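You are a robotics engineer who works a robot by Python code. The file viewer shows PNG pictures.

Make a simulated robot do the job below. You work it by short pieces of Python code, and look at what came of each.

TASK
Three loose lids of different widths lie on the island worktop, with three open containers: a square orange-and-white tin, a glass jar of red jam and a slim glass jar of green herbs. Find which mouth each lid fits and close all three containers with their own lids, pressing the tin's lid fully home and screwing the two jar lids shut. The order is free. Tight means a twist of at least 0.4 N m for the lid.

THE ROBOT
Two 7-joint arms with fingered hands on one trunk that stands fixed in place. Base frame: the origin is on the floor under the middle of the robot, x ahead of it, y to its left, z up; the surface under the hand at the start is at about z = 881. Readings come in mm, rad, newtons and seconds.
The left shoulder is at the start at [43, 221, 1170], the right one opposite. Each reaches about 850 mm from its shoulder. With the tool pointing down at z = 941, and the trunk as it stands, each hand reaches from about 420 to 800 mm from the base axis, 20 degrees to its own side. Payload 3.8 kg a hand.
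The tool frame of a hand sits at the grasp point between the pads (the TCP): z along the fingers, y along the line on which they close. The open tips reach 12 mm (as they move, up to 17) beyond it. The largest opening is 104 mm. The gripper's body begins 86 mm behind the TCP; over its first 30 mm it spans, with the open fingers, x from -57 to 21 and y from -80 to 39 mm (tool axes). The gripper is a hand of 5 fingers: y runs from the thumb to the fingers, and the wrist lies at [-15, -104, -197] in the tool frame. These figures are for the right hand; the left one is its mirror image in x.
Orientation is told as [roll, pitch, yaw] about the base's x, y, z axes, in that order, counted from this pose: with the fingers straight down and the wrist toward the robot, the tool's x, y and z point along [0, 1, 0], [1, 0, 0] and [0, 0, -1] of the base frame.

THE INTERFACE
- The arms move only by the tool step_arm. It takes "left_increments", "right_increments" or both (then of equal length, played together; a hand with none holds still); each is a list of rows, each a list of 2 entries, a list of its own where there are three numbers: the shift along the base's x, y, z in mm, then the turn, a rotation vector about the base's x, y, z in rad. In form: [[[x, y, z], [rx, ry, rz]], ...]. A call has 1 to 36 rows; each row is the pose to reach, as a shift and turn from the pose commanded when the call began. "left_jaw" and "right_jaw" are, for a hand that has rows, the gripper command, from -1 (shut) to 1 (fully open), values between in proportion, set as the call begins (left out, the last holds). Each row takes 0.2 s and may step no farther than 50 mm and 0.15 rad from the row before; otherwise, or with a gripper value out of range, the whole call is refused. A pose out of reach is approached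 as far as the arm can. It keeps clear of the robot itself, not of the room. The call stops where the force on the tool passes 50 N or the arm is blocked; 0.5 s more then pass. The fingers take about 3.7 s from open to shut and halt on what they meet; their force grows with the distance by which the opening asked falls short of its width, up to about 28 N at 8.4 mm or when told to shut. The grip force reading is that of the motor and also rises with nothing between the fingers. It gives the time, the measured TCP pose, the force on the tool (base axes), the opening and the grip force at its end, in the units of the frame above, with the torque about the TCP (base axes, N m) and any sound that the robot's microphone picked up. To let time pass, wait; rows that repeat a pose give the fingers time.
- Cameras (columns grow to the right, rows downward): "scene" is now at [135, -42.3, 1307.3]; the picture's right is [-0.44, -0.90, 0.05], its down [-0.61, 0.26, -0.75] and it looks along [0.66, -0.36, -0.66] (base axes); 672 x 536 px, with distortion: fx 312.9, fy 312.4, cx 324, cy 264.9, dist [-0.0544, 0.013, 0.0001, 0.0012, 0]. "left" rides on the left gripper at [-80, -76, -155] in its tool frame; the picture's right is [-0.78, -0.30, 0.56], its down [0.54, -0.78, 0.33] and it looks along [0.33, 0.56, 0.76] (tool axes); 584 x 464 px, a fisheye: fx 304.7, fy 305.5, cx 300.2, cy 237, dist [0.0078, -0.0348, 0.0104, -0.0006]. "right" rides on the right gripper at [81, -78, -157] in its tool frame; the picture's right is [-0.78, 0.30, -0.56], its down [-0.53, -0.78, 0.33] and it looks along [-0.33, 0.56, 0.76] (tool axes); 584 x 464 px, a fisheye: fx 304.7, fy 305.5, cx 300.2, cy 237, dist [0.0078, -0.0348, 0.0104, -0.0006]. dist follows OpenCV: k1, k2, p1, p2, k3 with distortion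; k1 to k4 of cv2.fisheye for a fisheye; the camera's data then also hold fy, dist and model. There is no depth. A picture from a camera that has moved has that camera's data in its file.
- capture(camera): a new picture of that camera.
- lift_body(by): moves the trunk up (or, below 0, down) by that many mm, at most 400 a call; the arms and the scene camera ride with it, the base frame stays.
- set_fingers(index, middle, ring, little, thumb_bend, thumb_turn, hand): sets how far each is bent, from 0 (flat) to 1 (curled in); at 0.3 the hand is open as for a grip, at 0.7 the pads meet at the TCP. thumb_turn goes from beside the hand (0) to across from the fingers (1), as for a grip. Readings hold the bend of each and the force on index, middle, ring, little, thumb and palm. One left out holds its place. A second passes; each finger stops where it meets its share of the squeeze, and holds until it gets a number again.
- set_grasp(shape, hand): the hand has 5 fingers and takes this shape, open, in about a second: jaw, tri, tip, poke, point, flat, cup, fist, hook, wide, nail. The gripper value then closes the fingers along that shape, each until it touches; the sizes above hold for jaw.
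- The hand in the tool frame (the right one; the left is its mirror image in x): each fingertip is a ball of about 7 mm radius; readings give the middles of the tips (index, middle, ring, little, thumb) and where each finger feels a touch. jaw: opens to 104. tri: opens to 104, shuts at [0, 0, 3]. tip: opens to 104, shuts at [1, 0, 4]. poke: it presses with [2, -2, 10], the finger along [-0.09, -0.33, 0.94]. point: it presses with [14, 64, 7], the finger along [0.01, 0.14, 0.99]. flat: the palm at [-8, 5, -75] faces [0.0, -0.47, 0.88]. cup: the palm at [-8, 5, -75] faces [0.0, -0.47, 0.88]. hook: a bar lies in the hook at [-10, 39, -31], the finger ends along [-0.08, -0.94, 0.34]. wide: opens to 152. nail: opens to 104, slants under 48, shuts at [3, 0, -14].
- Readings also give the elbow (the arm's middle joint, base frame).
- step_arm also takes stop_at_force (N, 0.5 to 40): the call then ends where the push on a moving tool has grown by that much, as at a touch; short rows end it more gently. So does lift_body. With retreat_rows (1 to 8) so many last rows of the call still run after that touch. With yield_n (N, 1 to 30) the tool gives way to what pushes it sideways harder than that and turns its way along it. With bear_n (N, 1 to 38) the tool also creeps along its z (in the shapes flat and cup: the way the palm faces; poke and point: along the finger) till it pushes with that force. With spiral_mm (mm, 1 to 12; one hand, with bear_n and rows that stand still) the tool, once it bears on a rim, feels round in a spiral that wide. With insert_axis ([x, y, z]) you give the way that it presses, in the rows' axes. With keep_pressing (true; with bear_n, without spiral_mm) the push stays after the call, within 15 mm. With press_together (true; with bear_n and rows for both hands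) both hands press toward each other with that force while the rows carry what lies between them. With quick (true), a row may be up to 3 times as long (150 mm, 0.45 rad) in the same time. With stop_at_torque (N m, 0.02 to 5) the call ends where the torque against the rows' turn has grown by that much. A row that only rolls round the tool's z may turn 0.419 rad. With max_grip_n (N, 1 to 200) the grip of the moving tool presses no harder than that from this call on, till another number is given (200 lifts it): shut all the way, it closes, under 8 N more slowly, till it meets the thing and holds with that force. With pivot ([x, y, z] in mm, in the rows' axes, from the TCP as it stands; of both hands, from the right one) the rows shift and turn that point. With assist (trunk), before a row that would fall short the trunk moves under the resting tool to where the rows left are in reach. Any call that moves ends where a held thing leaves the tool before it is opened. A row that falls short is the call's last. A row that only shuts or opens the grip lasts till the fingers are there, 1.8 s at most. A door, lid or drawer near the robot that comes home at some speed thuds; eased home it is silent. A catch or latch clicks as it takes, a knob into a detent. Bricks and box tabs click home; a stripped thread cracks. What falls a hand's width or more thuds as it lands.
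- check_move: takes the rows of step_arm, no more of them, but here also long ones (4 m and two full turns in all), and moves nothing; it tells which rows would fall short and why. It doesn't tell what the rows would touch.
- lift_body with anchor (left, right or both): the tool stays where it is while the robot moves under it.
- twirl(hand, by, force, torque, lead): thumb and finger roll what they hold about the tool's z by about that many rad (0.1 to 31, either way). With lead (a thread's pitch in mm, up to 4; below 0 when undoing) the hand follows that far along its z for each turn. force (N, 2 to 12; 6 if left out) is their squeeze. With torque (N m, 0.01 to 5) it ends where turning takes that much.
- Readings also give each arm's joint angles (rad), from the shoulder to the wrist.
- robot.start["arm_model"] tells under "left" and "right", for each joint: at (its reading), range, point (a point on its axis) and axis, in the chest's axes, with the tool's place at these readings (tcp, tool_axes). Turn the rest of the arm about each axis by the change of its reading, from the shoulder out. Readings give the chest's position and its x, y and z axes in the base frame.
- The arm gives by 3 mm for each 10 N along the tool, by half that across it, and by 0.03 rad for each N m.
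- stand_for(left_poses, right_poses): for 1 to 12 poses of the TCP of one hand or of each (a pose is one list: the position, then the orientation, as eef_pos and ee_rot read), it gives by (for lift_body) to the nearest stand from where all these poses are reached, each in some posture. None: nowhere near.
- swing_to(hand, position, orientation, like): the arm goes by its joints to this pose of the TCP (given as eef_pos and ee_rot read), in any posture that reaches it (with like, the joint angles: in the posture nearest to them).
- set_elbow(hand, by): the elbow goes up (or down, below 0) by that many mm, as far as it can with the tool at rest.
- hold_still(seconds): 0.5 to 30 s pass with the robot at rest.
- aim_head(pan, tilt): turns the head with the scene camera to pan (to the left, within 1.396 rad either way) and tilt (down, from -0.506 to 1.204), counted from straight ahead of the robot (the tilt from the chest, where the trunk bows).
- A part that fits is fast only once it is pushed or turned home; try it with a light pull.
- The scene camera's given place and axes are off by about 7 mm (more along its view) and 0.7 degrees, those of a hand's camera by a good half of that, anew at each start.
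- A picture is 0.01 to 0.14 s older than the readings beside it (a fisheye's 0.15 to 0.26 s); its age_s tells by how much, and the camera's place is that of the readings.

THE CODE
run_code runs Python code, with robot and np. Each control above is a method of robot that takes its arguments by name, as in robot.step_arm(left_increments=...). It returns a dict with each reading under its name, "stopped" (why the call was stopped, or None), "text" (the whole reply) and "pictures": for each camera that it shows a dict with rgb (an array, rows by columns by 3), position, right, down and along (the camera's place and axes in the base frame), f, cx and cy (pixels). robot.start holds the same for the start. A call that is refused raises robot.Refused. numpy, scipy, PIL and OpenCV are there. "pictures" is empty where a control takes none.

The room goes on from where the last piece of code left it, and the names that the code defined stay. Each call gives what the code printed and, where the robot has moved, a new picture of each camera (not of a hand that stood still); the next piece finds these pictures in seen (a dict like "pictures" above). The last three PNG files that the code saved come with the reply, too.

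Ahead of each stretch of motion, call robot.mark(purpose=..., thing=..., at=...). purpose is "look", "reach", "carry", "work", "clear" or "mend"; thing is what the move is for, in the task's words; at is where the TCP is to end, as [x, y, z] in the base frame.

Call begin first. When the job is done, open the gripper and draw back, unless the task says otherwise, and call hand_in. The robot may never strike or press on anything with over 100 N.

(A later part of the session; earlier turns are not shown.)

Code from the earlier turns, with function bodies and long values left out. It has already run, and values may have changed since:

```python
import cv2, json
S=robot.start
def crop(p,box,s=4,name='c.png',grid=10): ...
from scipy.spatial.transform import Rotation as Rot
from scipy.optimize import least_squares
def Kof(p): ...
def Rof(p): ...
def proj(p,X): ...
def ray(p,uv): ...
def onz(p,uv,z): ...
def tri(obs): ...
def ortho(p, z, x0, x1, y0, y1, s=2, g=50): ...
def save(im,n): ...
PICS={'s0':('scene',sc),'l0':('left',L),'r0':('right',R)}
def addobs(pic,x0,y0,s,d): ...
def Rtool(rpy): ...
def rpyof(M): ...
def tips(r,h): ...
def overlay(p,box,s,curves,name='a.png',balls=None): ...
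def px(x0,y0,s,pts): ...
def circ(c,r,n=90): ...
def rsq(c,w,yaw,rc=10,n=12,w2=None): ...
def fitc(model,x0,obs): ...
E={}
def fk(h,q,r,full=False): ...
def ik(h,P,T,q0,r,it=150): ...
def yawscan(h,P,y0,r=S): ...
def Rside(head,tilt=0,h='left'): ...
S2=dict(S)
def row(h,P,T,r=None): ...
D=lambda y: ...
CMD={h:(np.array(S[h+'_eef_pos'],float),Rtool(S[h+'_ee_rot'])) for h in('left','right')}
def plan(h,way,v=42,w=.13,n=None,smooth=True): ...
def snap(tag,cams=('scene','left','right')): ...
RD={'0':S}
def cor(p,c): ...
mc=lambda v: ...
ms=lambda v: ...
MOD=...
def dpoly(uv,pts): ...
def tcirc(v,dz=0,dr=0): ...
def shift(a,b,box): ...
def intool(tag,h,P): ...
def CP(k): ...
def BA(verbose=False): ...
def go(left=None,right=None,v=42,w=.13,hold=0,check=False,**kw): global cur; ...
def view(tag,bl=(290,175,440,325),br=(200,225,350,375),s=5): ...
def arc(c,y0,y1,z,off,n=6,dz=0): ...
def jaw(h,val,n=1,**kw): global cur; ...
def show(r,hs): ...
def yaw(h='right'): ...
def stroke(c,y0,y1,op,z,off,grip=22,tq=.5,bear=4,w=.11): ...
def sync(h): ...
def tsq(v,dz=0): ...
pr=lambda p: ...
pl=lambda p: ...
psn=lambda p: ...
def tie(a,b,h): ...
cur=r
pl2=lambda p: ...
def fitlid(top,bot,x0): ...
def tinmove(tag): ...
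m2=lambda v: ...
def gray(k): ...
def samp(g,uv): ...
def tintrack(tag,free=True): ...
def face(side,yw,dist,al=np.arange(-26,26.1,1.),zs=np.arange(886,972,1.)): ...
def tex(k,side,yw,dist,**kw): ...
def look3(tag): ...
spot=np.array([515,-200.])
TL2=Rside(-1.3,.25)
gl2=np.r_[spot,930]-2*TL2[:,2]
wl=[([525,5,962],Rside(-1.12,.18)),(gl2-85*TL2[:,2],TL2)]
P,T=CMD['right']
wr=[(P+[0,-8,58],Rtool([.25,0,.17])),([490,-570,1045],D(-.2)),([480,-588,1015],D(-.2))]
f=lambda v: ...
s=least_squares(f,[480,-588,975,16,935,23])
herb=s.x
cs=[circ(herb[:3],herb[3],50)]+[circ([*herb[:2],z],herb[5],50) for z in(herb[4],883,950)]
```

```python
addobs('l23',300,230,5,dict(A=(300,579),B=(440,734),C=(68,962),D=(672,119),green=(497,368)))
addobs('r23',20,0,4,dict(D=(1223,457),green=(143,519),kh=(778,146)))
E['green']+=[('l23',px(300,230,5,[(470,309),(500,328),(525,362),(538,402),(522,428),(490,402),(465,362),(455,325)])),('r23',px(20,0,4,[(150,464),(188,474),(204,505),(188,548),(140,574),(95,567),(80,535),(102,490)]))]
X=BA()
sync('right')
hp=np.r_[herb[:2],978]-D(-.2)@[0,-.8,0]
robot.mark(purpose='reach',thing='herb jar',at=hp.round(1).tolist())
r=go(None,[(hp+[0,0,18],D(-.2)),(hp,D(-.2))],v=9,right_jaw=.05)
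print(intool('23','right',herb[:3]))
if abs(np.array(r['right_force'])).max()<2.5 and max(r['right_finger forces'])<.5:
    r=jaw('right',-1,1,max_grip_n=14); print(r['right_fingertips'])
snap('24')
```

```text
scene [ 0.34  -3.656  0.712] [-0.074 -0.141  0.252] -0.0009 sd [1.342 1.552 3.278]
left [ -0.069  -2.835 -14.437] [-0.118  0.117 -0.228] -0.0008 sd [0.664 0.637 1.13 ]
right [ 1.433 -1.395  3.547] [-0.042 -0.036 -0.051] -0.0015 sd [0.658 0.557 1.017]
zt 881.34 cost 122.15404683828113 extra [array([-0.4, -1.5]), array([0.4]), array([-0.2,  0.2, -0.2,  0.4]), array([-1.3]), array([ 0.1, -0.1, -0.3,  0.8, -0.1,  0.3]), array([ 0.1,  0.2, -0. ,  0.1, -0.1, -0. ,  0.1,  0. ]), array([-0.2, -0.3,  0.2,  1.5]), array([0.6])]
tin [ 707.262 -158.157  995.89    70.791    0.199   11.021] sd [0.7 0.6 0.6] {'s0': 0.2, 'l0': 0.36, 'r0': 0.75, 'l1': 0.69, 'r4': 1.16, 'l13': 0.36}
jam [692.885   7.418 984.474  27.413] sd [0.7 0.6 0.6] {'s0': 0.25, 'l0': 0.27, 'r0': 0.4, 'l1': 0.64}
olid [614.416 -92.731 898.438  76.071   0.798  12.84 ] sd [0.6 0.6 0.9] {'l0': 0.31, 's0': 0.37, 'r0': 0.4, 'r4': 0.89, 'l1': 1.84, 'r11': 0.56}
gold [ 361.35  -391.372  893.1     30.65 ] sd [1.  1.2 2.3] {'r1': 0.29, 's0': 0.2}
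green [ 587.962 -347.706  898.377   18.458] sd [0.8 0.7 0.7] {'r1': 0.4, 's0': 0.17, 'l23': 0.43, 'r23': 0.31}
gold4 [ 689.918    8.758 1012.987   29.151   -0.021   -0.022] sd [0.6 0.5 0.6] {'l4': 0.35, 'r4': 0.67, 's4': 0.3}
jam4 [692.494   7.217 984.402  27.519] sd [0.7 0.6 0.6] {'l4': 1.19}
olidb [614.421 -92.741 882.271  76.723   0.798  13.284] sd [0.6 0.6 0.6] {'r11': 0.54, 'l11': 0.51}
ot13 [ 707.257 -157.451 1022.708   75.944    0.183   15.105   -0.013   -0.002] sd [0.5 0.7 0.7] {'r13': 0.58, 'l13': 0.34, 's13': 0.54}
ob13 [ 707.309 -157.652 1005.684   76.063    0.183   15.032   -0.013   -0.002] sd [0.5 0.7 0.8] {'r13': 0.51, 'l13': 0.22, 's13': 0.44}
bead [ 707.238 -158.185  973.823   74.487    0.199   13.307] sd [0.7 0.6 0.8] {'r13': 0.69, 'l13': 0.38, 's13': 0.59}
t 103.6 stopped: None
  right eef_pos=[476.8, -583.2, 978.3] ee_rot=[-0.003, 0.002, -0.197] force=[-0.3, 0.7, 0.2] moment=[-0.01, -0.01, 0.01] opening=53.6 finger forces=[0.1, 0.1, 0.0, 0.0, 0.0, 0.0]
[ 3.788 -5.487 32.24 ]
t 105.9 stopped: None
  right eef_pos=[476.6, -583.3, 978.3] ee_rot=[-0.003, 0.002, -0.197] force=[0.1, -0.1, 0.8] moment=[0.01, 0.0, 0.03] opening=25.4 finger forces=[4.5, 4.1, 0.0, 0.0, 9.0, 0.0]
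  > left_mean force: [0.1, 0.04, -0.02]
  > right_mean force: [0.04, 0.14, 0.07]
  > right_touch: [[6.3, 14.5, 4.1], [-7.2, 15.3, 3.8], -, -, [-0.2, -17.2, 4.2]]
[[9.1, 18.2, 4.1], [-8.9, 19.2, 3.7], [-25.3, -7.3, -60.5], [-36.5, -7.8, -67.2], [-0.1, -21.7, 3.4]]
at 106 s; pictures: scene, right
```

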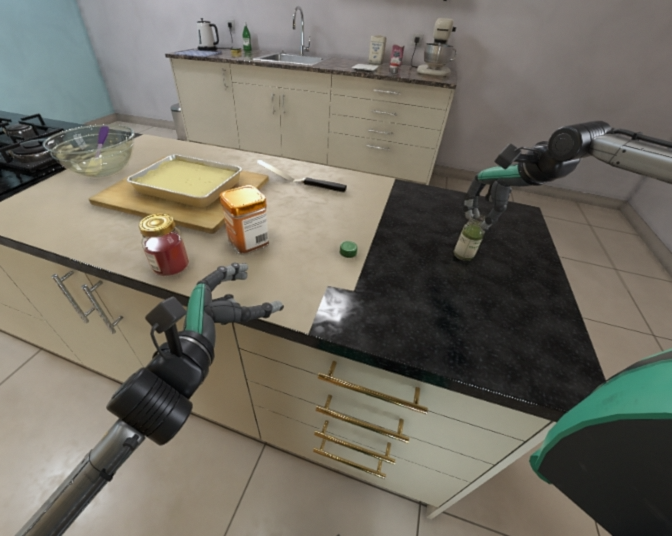

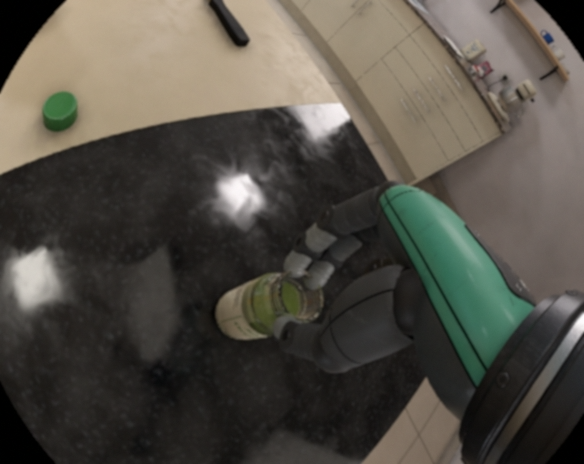

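```python
HP0=np.array(cur['right_eef_pos']); sync('right'); P,T=CMD['right']
sp=np.r_[spot,978.3]-D(-.2)@[0,-.8,0]
wr=[(P+[0,0,25],T),(sp+[0,0,28],T),(sp+[0,0,6],T)]
go(None,wr,v=28,check=True)
robot.mark(purpose='carry',thing='herb jar to the left hand',at=sp.round(1).tolist())
r=go(None,wr,v=28)
r=go(None,[(sp-[0,0,4],T)],v=1.5,stop_at_force=2.5)
snap('25'); crop(PICS['l25'][1],(290,250,420,380),7,'a.png');crop(PICS['r25'][1],(205,245,335,365),8,'b.png');
```

```text
17 every row is in reach
t 109.8 stopped: None
  right eef_pos=[516.6, -200.6, 983.1] ee_rot=[0.003, -0.003, -0.197] force=[-0.3, 0.5, -1.9] moment=[-0.02, 0.02, -0.01] opening=24.7 finger forces=[6.8, 5.8, 0.0, 0.1, 12.2, 0.0]
  > right_touch: [[7.8, 13.4, 4.5], [-6.2, 15.6, 3.5], -, -, [-0.9, -16.1, 3.2]]
t 111.6 stopped: stopped in row 7 (right hand): the force on the tool changed by as much as was asked; the commanded pose now lies on the row's line, as far along as the tool got
  right eef_pos=[517.3, -200.6, 978.5] ee_rot=[0.003, -0.003, -0.197] force=[0.1, -0.1, -1.7] moment=[-0.01, 0.02, -0.03] opening=24.8 finger forces=[6.8, 6.0, 0.0, 0.1, 12.4, 0.1]
  > right_touch: [[7.8, 14.0, 3.9], [-5.4, 14.4, 3.6], -, -, [-0.5, -16.8, 3.1]]
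at 112 s; pictures: scene, right, a.png, b.png
```

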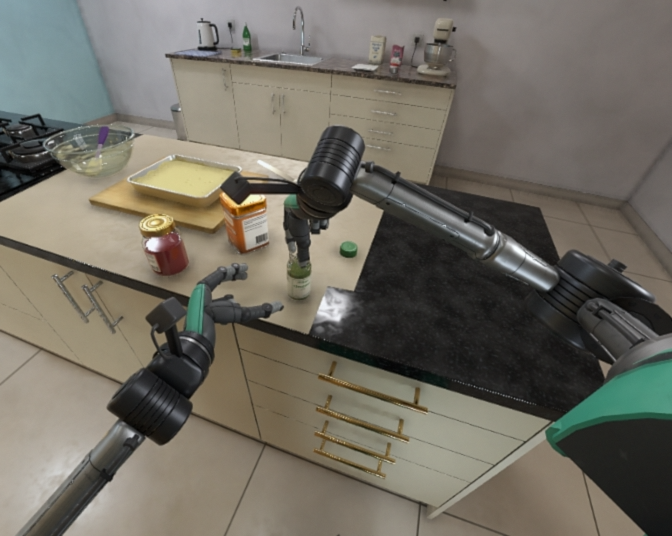

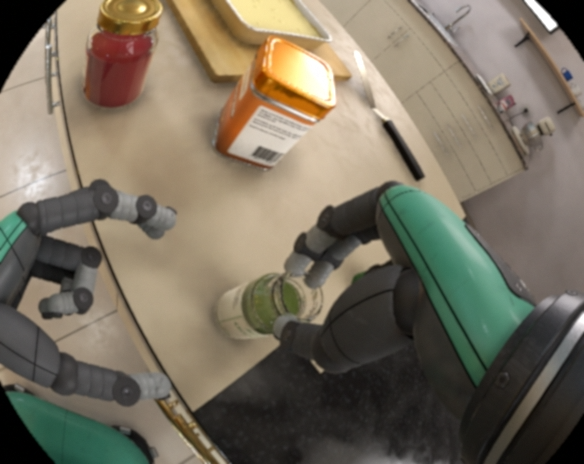

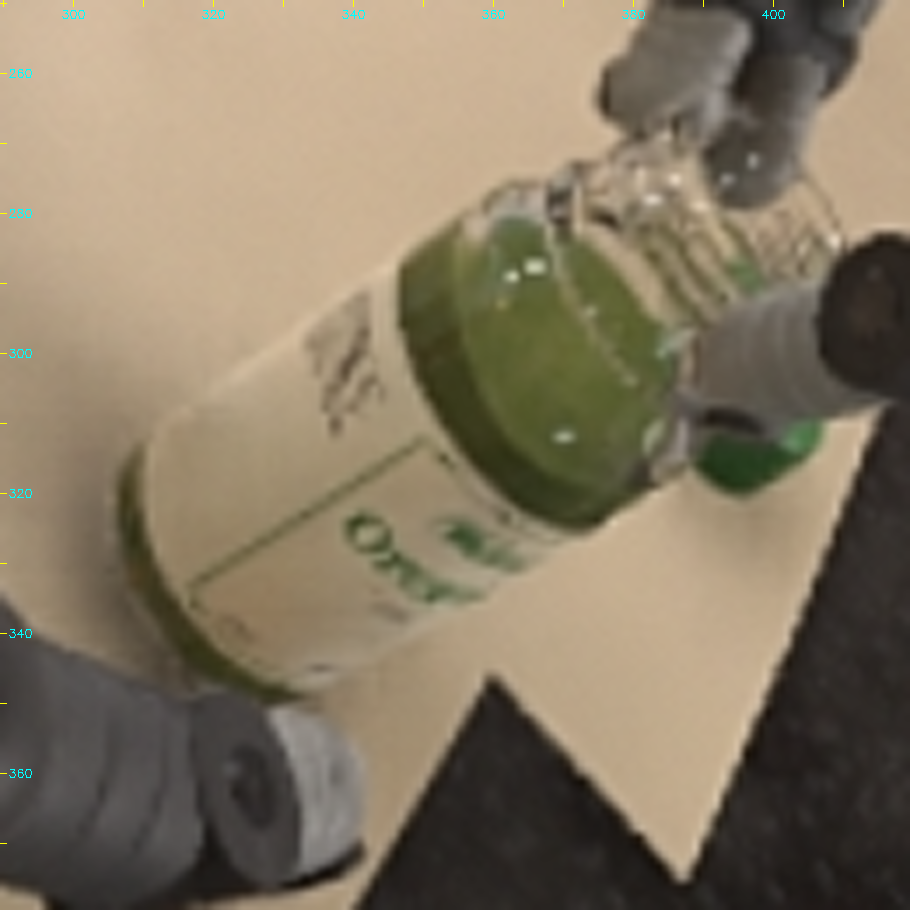

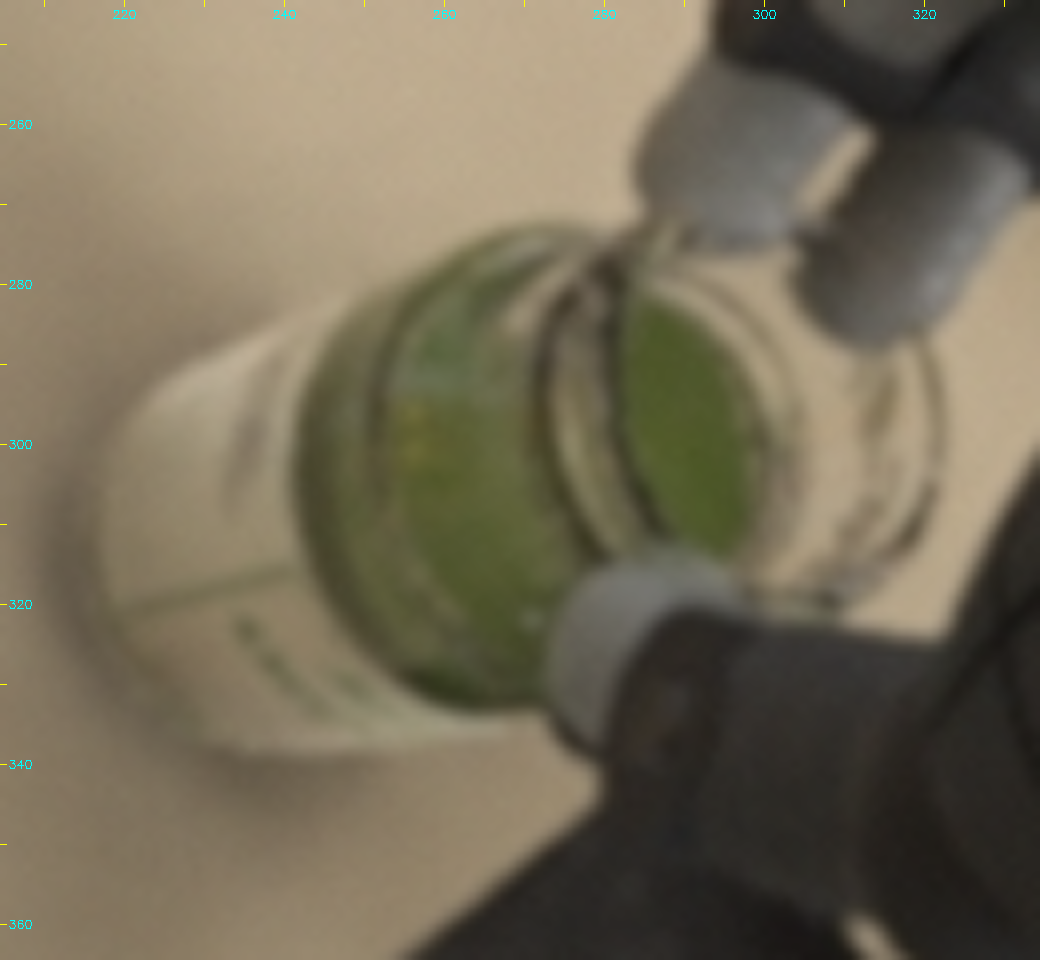

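```python
sync('right'); sync('left'); P,T=CMD['right']
hc=(P+T@[0,-.6,0])[:2]; print(hc)
robot.mark(purpose='clear',thing='herb jar',at=(P+[0,0,35]).round(1).tolist())
r=go(None,[(P-[0,0,.6],T)],hold=5,right_jaw=.1)
gl2=np.r_[hc,931]-TL2@[0,-.7,3]
gp=np.r_[MOD['green'][1][:2],894.8]-D(.7)@[0,-.7,0]
wl=[(gl2,TL2)]; wr=[(P+[0,0,38],T),(gp+[-12,25,100],D(.6)),(gp+[0,0,32],D(.7))]
go(wl,wr,check=True,v=28)
if r['right_opening']>48:
    robot.mark(purpose='reach',thing='green cap (right hand) and herb jar (left hand)',at=gp.round(1).tolist())
    r=go(wl,wr,v=28)
    snap('26'); g=MOD['green'][1]
    cs=[circ([*hc,982.5],16.5,50)]+[circ([*hc,z],21.8,50) for z in(939.7,883)]
    save(np.hstack([overlay(CP('r26'),(225,260,315,350),7,[mc(g),circ([*g[:2],881.5],g[3])],None),overlay(CP('l26'),(250,210,376,336),5,cs,None)]),'a.png')
    print(intool('26','left',[*hc,931]),intool('26','right',g[:3]))
```

```text
[ 516.712 -200.483]
t 114.0 stopped: None
  right eef_pos=[516.4, -201.5, 977.0] ee_rot=[0.003, -0.003, -0.197] force=[-0.3, 0.4, 0.1] moment=[-0.01, -0.01, 0.02] opening=58.0 finger forces=[0.0, 0.2, 0.1, 0.1, 0.1, 0.0]
  > left_mean force: [0.01, -0.07, 0.24]
  > right_mean force: [0.17, -0.14, -0.23]
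12 every row is in reach
t 116.9 stopped: None
  left eef_pos=[516.2, -196.4, 934.3] ee_rot=[-1.323, 0.001, 0.273] force=[-0.3, 0.2, -0.4] moment=[0.01, -0.03, 0.05] opening=81.3 finger forces=[0.1, 0.1, 0.0, 0.2, 0.0, 0.0]
  right eef_pos=[586.8, -348.1, 925.9] ee_rot=[-0.003, 0.001, 0.69] force=[0.0, -1.3, 0.2] moment=[0.02, 0.02, 0.01] opening=58.0 finger forces=[0.1, 0.0, 0.0, 0.1, 0.0, 0.1]
[ 2.202 -0.605  4.755] [-0.354  1.175 27.523]
at 117 s; pictures: scene, right, left, a.png
```

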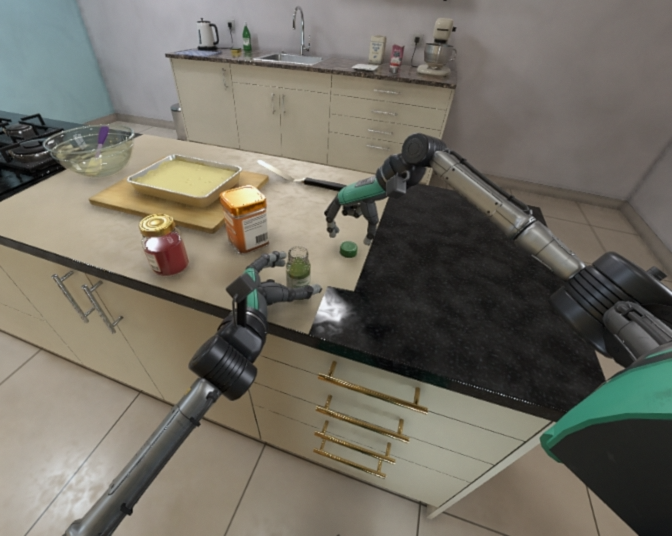

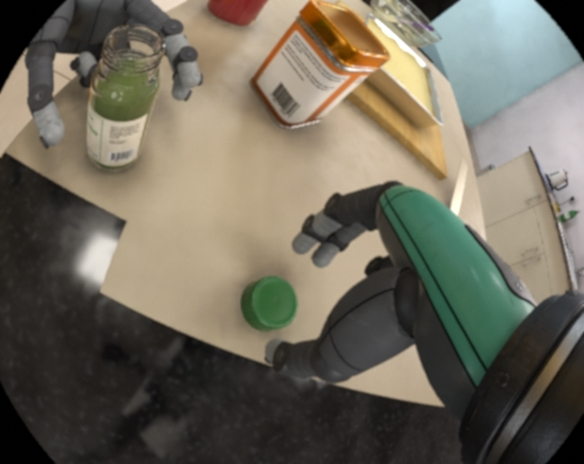

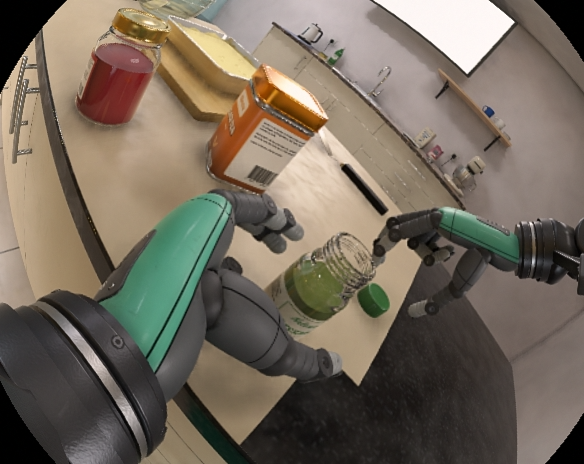

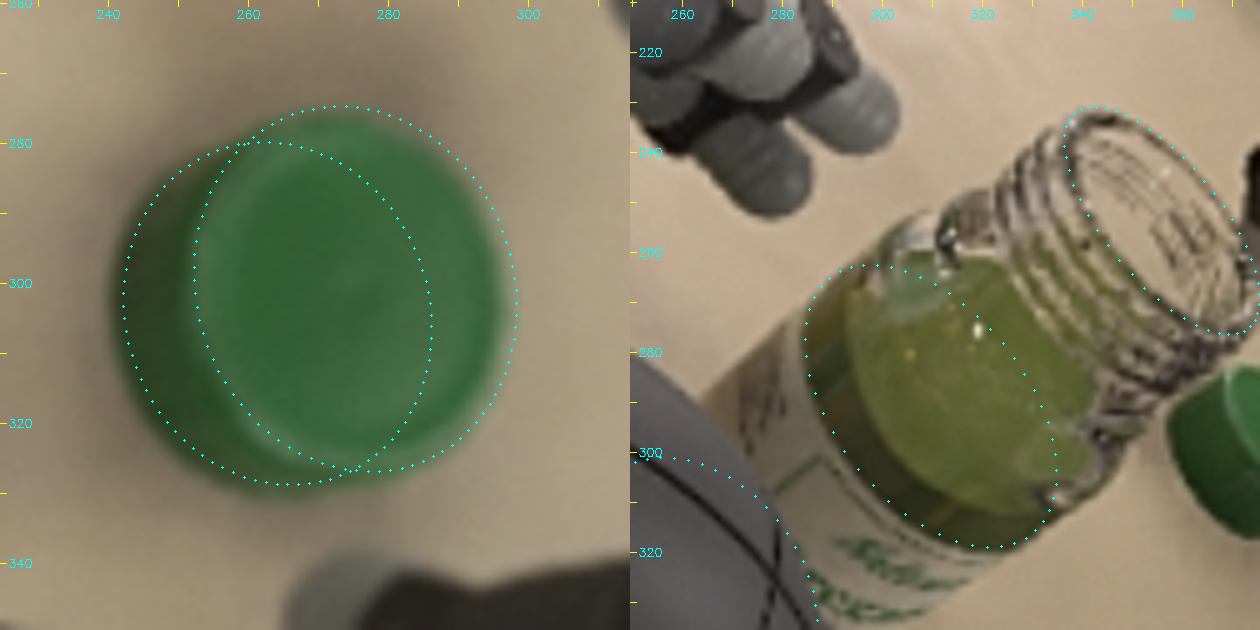

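```python
sync('right'); sync('left')
q=CP('r26'); gc=onz(q,proj(q,g[:3])[0]+[-1.7,.9],g[2])[0]; print(gc)
gp=np.r_[gc[:2],896.5]-D(.7)@[0,-.7,0]
robot.mark(purpose='reach',thing='green cap (right hand) and herb jar (left hand)',at=gp.round(1).tolist())
dl=(gl2-CMD['left'][0]).tolist()
rr=plan('right',[(gp,D(.7))],n=6)
r=robot.step_arm(left_increments=[[dl,[0,0,0]]]*6,right_increments=rr,left_jaw=-1,max_grip_n=24); cur=r; show(r,['left','right']); sync('left'); sync('right')
print(intool('26','right',gc)); RD['x']=r; print(intool('x','right',gc))
r=jaw('right',-1,1,max_grip_n=18); show(r,['left'])
snap('27')
```

```text
[ 586.404 -347.75   898.377]
t 118.5 stopped: None
  left eef_pos=[516.7, -198.8, 930.5] ee_rot=[-1.321, 0.001, 0.273] force=[0.1, -0.7, 0.4] moment=[0.02, 0.04, 0.01] opening=40.5 finger forces=[0.8, 0.5, 0.0, 0.1, 0.8, 0.0]
  right eef_pos=[588.2, -346.5, 898.1] ee_rot=[-0.006, 0.0, 0.699] force=[0.5, 0.2, -0.6] moment=[0.0, -0.01, -0.03] opening=58.0 finger forces=[0.0, 0.1, 0.1, 0.1, 0.0, 0.0]
  > left_touch: [[-8.4, 18.9, 2.9], [8.9, 20.1, 3.3], -, -, [0.6, -21.4, 2.3]]
[ 0.605 -0.055 27.521]
[ 0.198 -2.179 -0.278]
t 120.4 stopped: None
  right eef_pos=[588.0, -346.6, 898.3] ee_rot=[-0.006, 0.0, 0.699] force=[-0.6, -0.2, -0.2] moment=[-0.01, -0.01, -0.04] opening=28.6 finger forces=[9.6, 8.1, 0.1, 0.0, 17.1, 0.0]
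  > left_mean force: [-0.09, 0.12, 0.08]
  > right_mean force: [-0.01, -0.03, 0.01]
  > right_touch: [[7.2, 16.4, 4.8], [-6.1, 16.9, 4.2], -, -, [-0.7, -20.3, 2.9]]
t 120.4 stopped: None
  left eef_pos=[516.5, -198.8, 930.6] ee_rot=[-1.321, 0.001, 0.273] force=[0.8, 0.3, -0.2] moment=[0.03, -0.04, -0.01] opening=32.2 finger forces=[11.0, 11.7, 0.0, 0.0, 22.6, 0.0]
  > left_mean force: [-0.09, 0.12, 0.08]
  > left_touch: [[-8.6, 19.4, 3.5], [9.3, 20.2, 4.1], -, -, [-0.3, -21.5, 3.7]]
  > right_mean force: [-0.01, -0.03, 0.01]
at 120 s; pictures: scene, right, left
```

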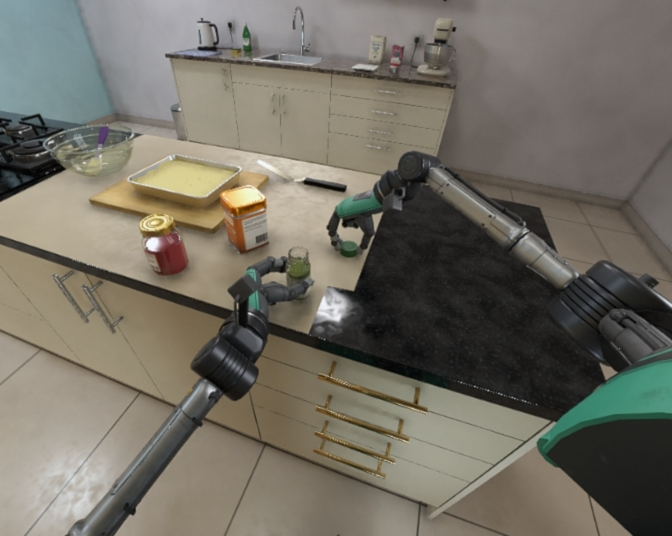

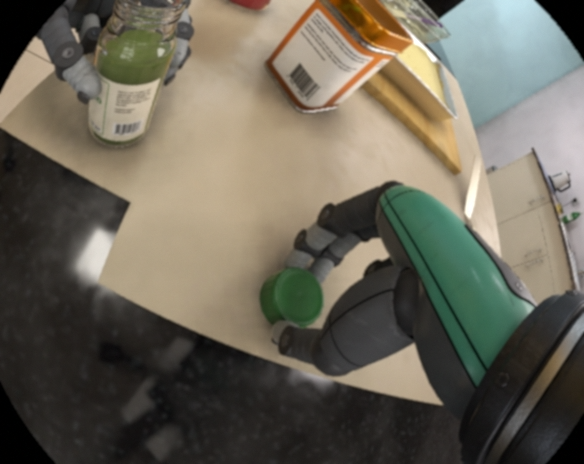

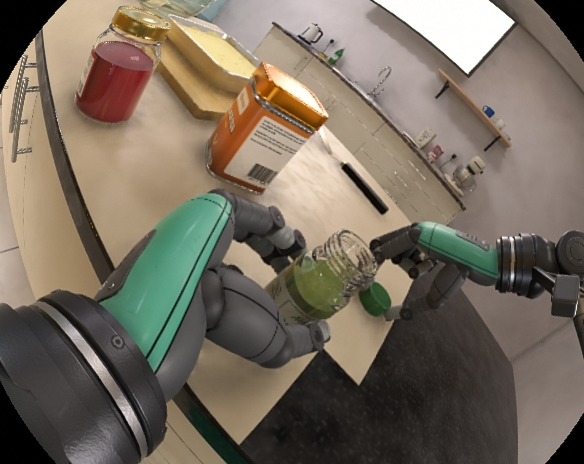

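```python
sync('right'); P,T=CMD['right']; off=np.array([.2,-1.2,0])
def chk(y0,y1):
    way=[(P+[0,0,125],D(.9)),(np.r_[hc,1020],D(y0)),(np.r_[hc,988],D(y0))]+[(np.r_[hc,988],D(y)) for y in np.arange(y0-.2,y1-.01,-.2)]
    t=robot.check_move(right_increments=[row('right',p,t) for p,t in way])['text'].split('\n')[0]; print(y0,y1,len(way),t[:400])
for a in((1.4,-1.4),(1.8,-1.8),(2.4,-1.8),(3.0,-2.0)): chk(*a)
```

```text
1.4 -1.4 17 every row is in reach
1.8 -1.8 21 every row is in reach
2.4 -1.8 24 every row is in reach
3.0 -2.0 28 every row is in reach
at 120 s; pictures: scene
```

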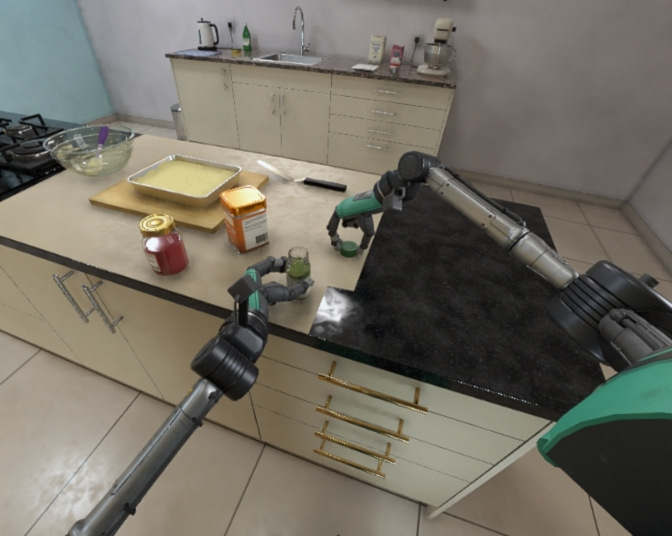

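```python
Th=Rot.from_rotvec([0,0,1.1]).as_matrix()@T
hv=np.r_[hc,1009]-Th@off
wr=[(P+[0,5,60],D(.9)),(hv+[20,-40,18],D(1.6)),(hv+[0,0,12],Th),(hv,Th)]
go(None,wr,check=True,v=25)
robot.mark(purpose='carry',thing='green cap to the herb jar',at=hv.round(1).tolist())
r=go(None,wr,v=25)
snap('28'); crop(PICS['l28'][1],(305,190,415,300),9,'a.png');crop(PICS['r28'][1],(215,250,335,350),9,'b.png');crop(PICS['s28'][1],(265,215,335,300),10,'c.png');
```

```text
12 every row is in reach
t 123.3 stopped: None
  right eef_pos=[516.4, -198.3, 1010.2] ee_rot=[-0.003, 0.002, 1.804] force=[-1.3, 0.5, -0.4] moment=[0.02, 0.0, 0.0] opening=28.4 finger forces=[9.6, 7.8, 0.0, 0.1, 16.7, 0.0]
  > right_touch: [[8.4, 15.5, 3.9], [-6.0, 17.4, 4.1], -, -, [0.1, -21.1, 2.2]]
at 123 s; pictures: scene, right, a.png, b.png, c.png
```

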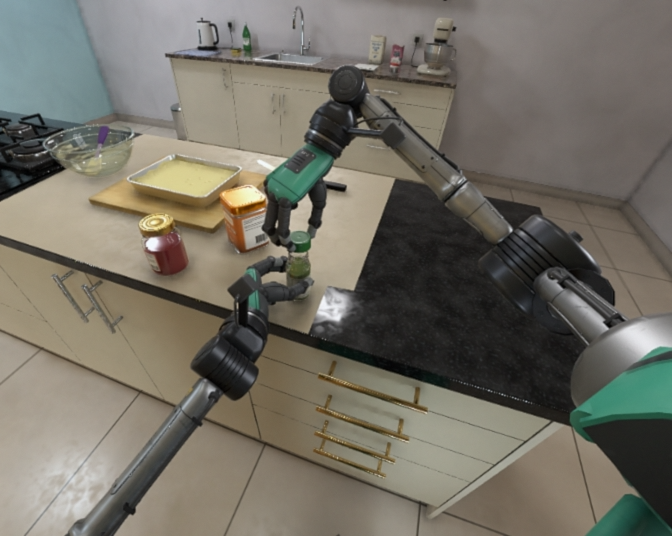

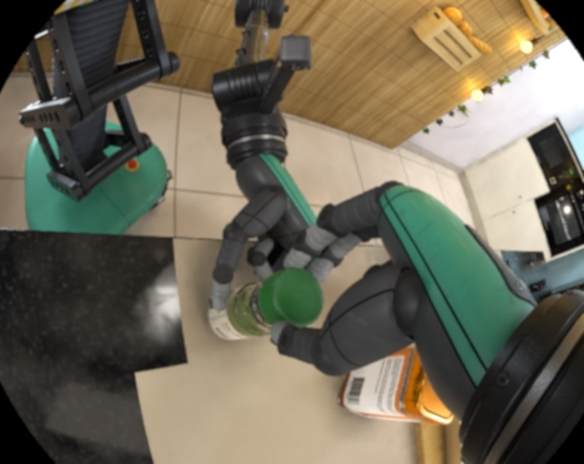

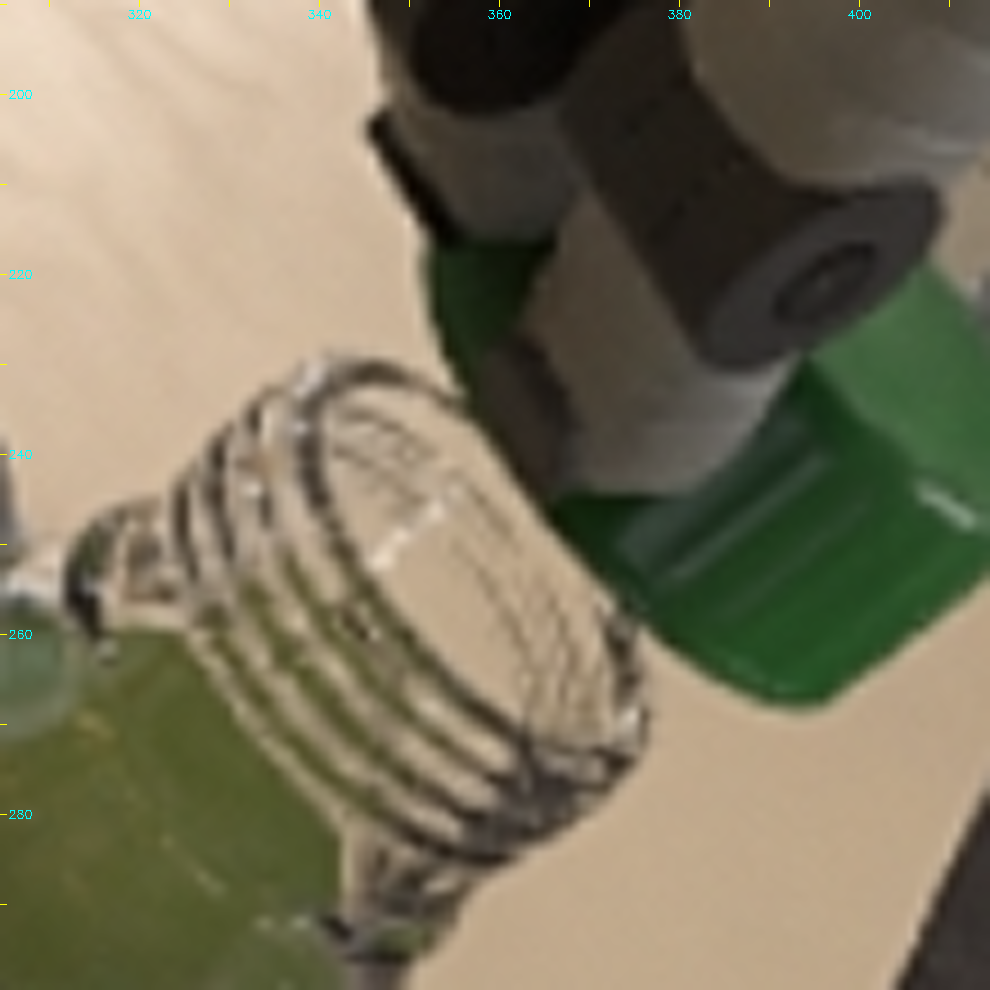

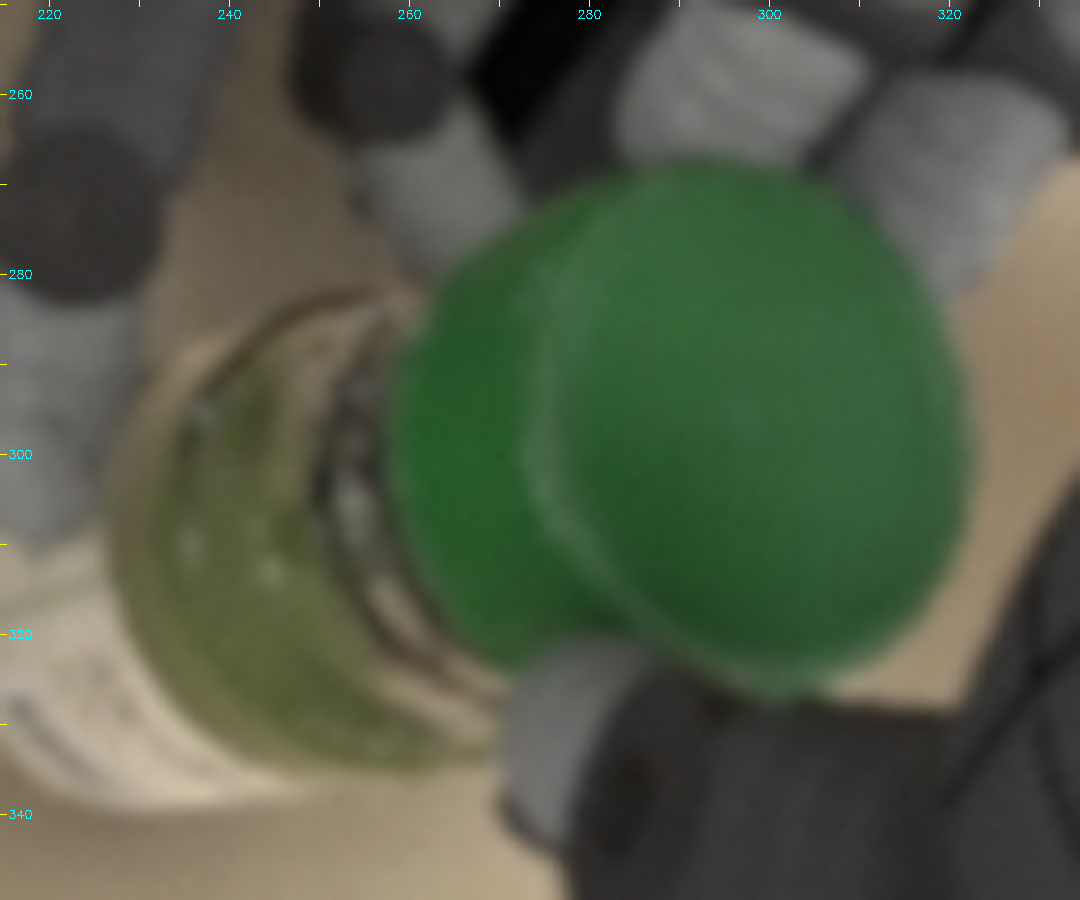

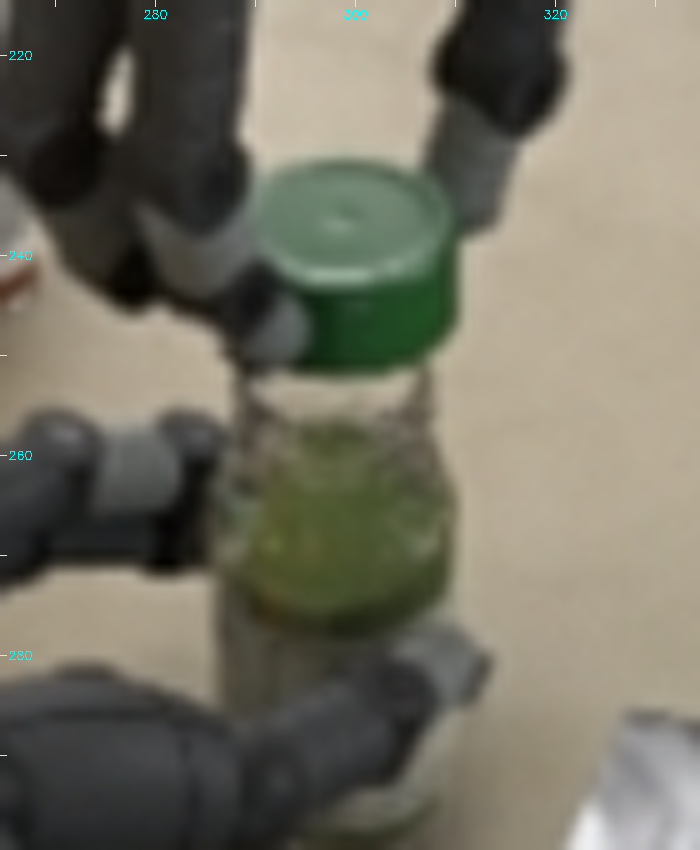

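```python
pl=lambda p:px(305,190,9,p); pr=lambda p:px(215,250,9,p); psn=lambda p:px(265,215,10,p)
ct=[('r28',pr([(700,153),(820,180),(915,275),(968,400),(970,520),(925,630),(850,682),(770,702),(640,655),(545,540),(515,420),(535,280)])),('s28',psn([(270,178),(340,156),(420,175),(456,220),(425,268),(340,288)]))]
cb=[('r28',pr([(440,285),(398,360),(387,440),(402,540),(445,630),(495,675)])),('l28',pl([(424,275),(445,355),(555,525),(640,622),(720,685),(800,713),(830,703)])),('s28',psn([(330,376),(400,368),(445,342),(458,310)]))]
mo=[('l28',pl([(345,356),(410,366),(460,398),(297,420),(305,510),(345,610),(410,695),(490,758),(590,785),(640,752),(648,700),(635,630)]))]
lab=[('r28',pr([(103,545),(125,630),(175,710),(240,760)])),('s28',psn([(245,603),(290,630),(340,638),(400,625)]))]
def f(v):
    c=np.r_[v[:3],v[3],v[4:6]]
    return np.r_[np.concatenate([dpoly(proj(CP(k),tcirc(c,v[6])),p) for k,p in ct]+[dpoly(proj(CP(k),tcirc(c)),p) for k,p in cb]),(v[6]-17)*.5]
s=least_squares(f,[516.5,-199.5,993,18.5,0,0,17],loss='soft_l1',f_scale=.7); cap=s.x; print('cap',cap,np.sqrt(np.mean(s.fun**2)),intool('28','right',cap[:3]))
def f(v): return np.r_[np.concatenate([dpoly(proj(CP(k),circ(v[:3],v[3])),p) for k,p in mo]+[dpoly(proj(CP(k),circ([v[0],v[1],v[4]],v[5])),p) for k,p in lab]),(v[2]-982.5)*1,(v[4]-939.7)*1,(v[5]-21.7)*3,(v[3]-16.4)*3]
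s=least_squares(f,[*hc,982.5,16.5,939.7,21.7],loss='soft_l1',f_scale=.7); mouth=s.x; print('mouth',mouth,np.sqrt(np.mean(s.fun**2)),intool('28','left',[*mouth[:2],930]))
cs=[tcirc(cap[:6]),tcirc(cap[:6],cap[6]),circ(mouth[:3],mouth[3]),circ([*mouth[:2],mouth[4]],mouth[5]),circ([*mouth[:2],962],17.5)]
save(np.hstack([overlay(CP('l28'),(280,195,430,325),5,cs,None),overlay(CP('r28'),(205,235,335,365),5,cs,None)]),'a.png')
```

```text
cap [ 515.331 -200.834  994.281   19.018   -0.015    0.015   18.097] 0.5197883910424603 [ 1.674 -2.186 15.918]
mouth [ 515.063 -198.62   981.087   16.798  940.955   21.554] 0.9289047952807312 [ 0.721 -1.335 -0.395]
at 123 s; pictures: a.png
```

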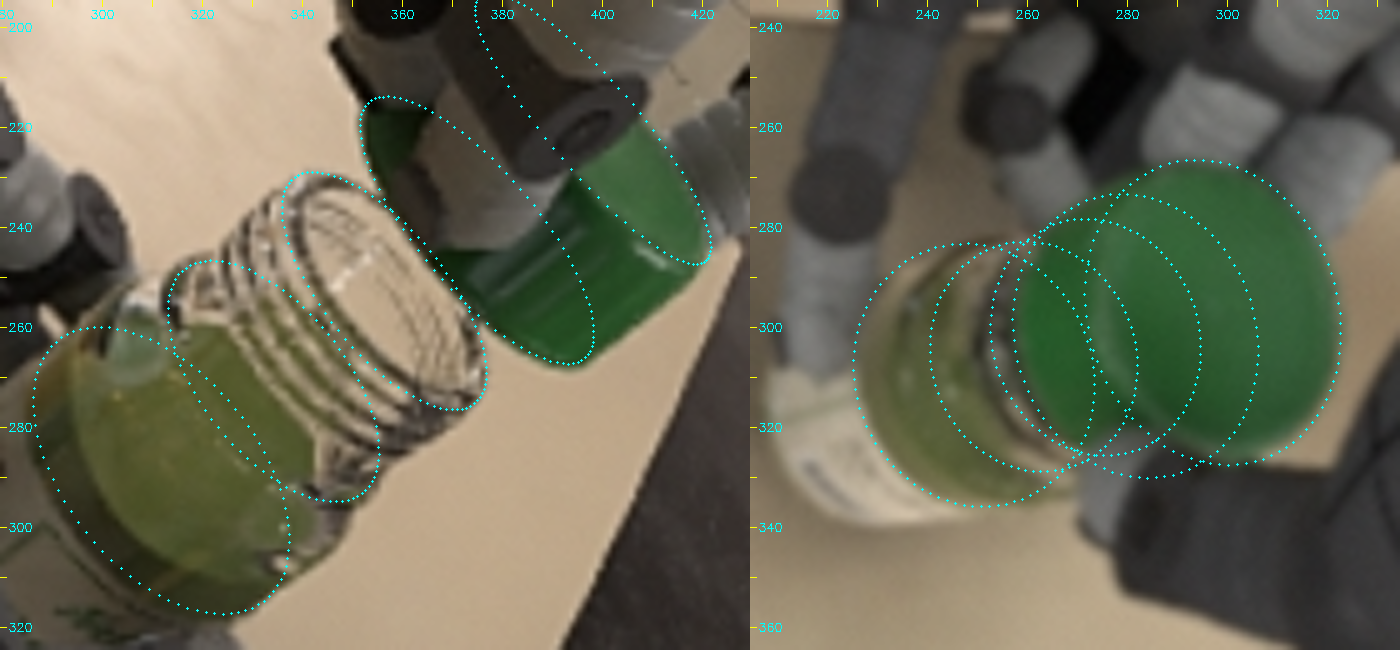

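```python
def jc(c): return [circ([*c,982.3],16.5,40),circ([*c,939.7],21.7,40),circ([*c,883],21.7,40)]
def ov2(k,box,s):
    im=overlay(CP(k),box,s,jc(hc),None)
    for c in jc(mouth[:2]):
        for u_ in (proj(CP(k),c)-box[:2]+.5)*s: cv2.circle(im,(int(round(u_[0])),int(round(u_[1]))),1,(255,0,0),-1)
    for n in 'ABC':
        u_=(proj(CP(k),X[n])[0]-box[:2]+.5)*s; cv2.circle(im,(int(round(u_[0])),int(round(u_[1]))),3,(255,0,255),1)
    return im
save(np.hstack([ov2('r26',(70,15,185,230),5),ov2('r27',(75,0,200,215),5)]),'a.png')
save(ov2('r28',(125,225,335,385),6),'b.png')
save(np.hstack([ov2('l26',(265,220,390,395),6),ov2('l27',(265,220,390,395),6)]),'c.png')
```

```text
at 123 s; pictures: a.png, b.png, c.png
```

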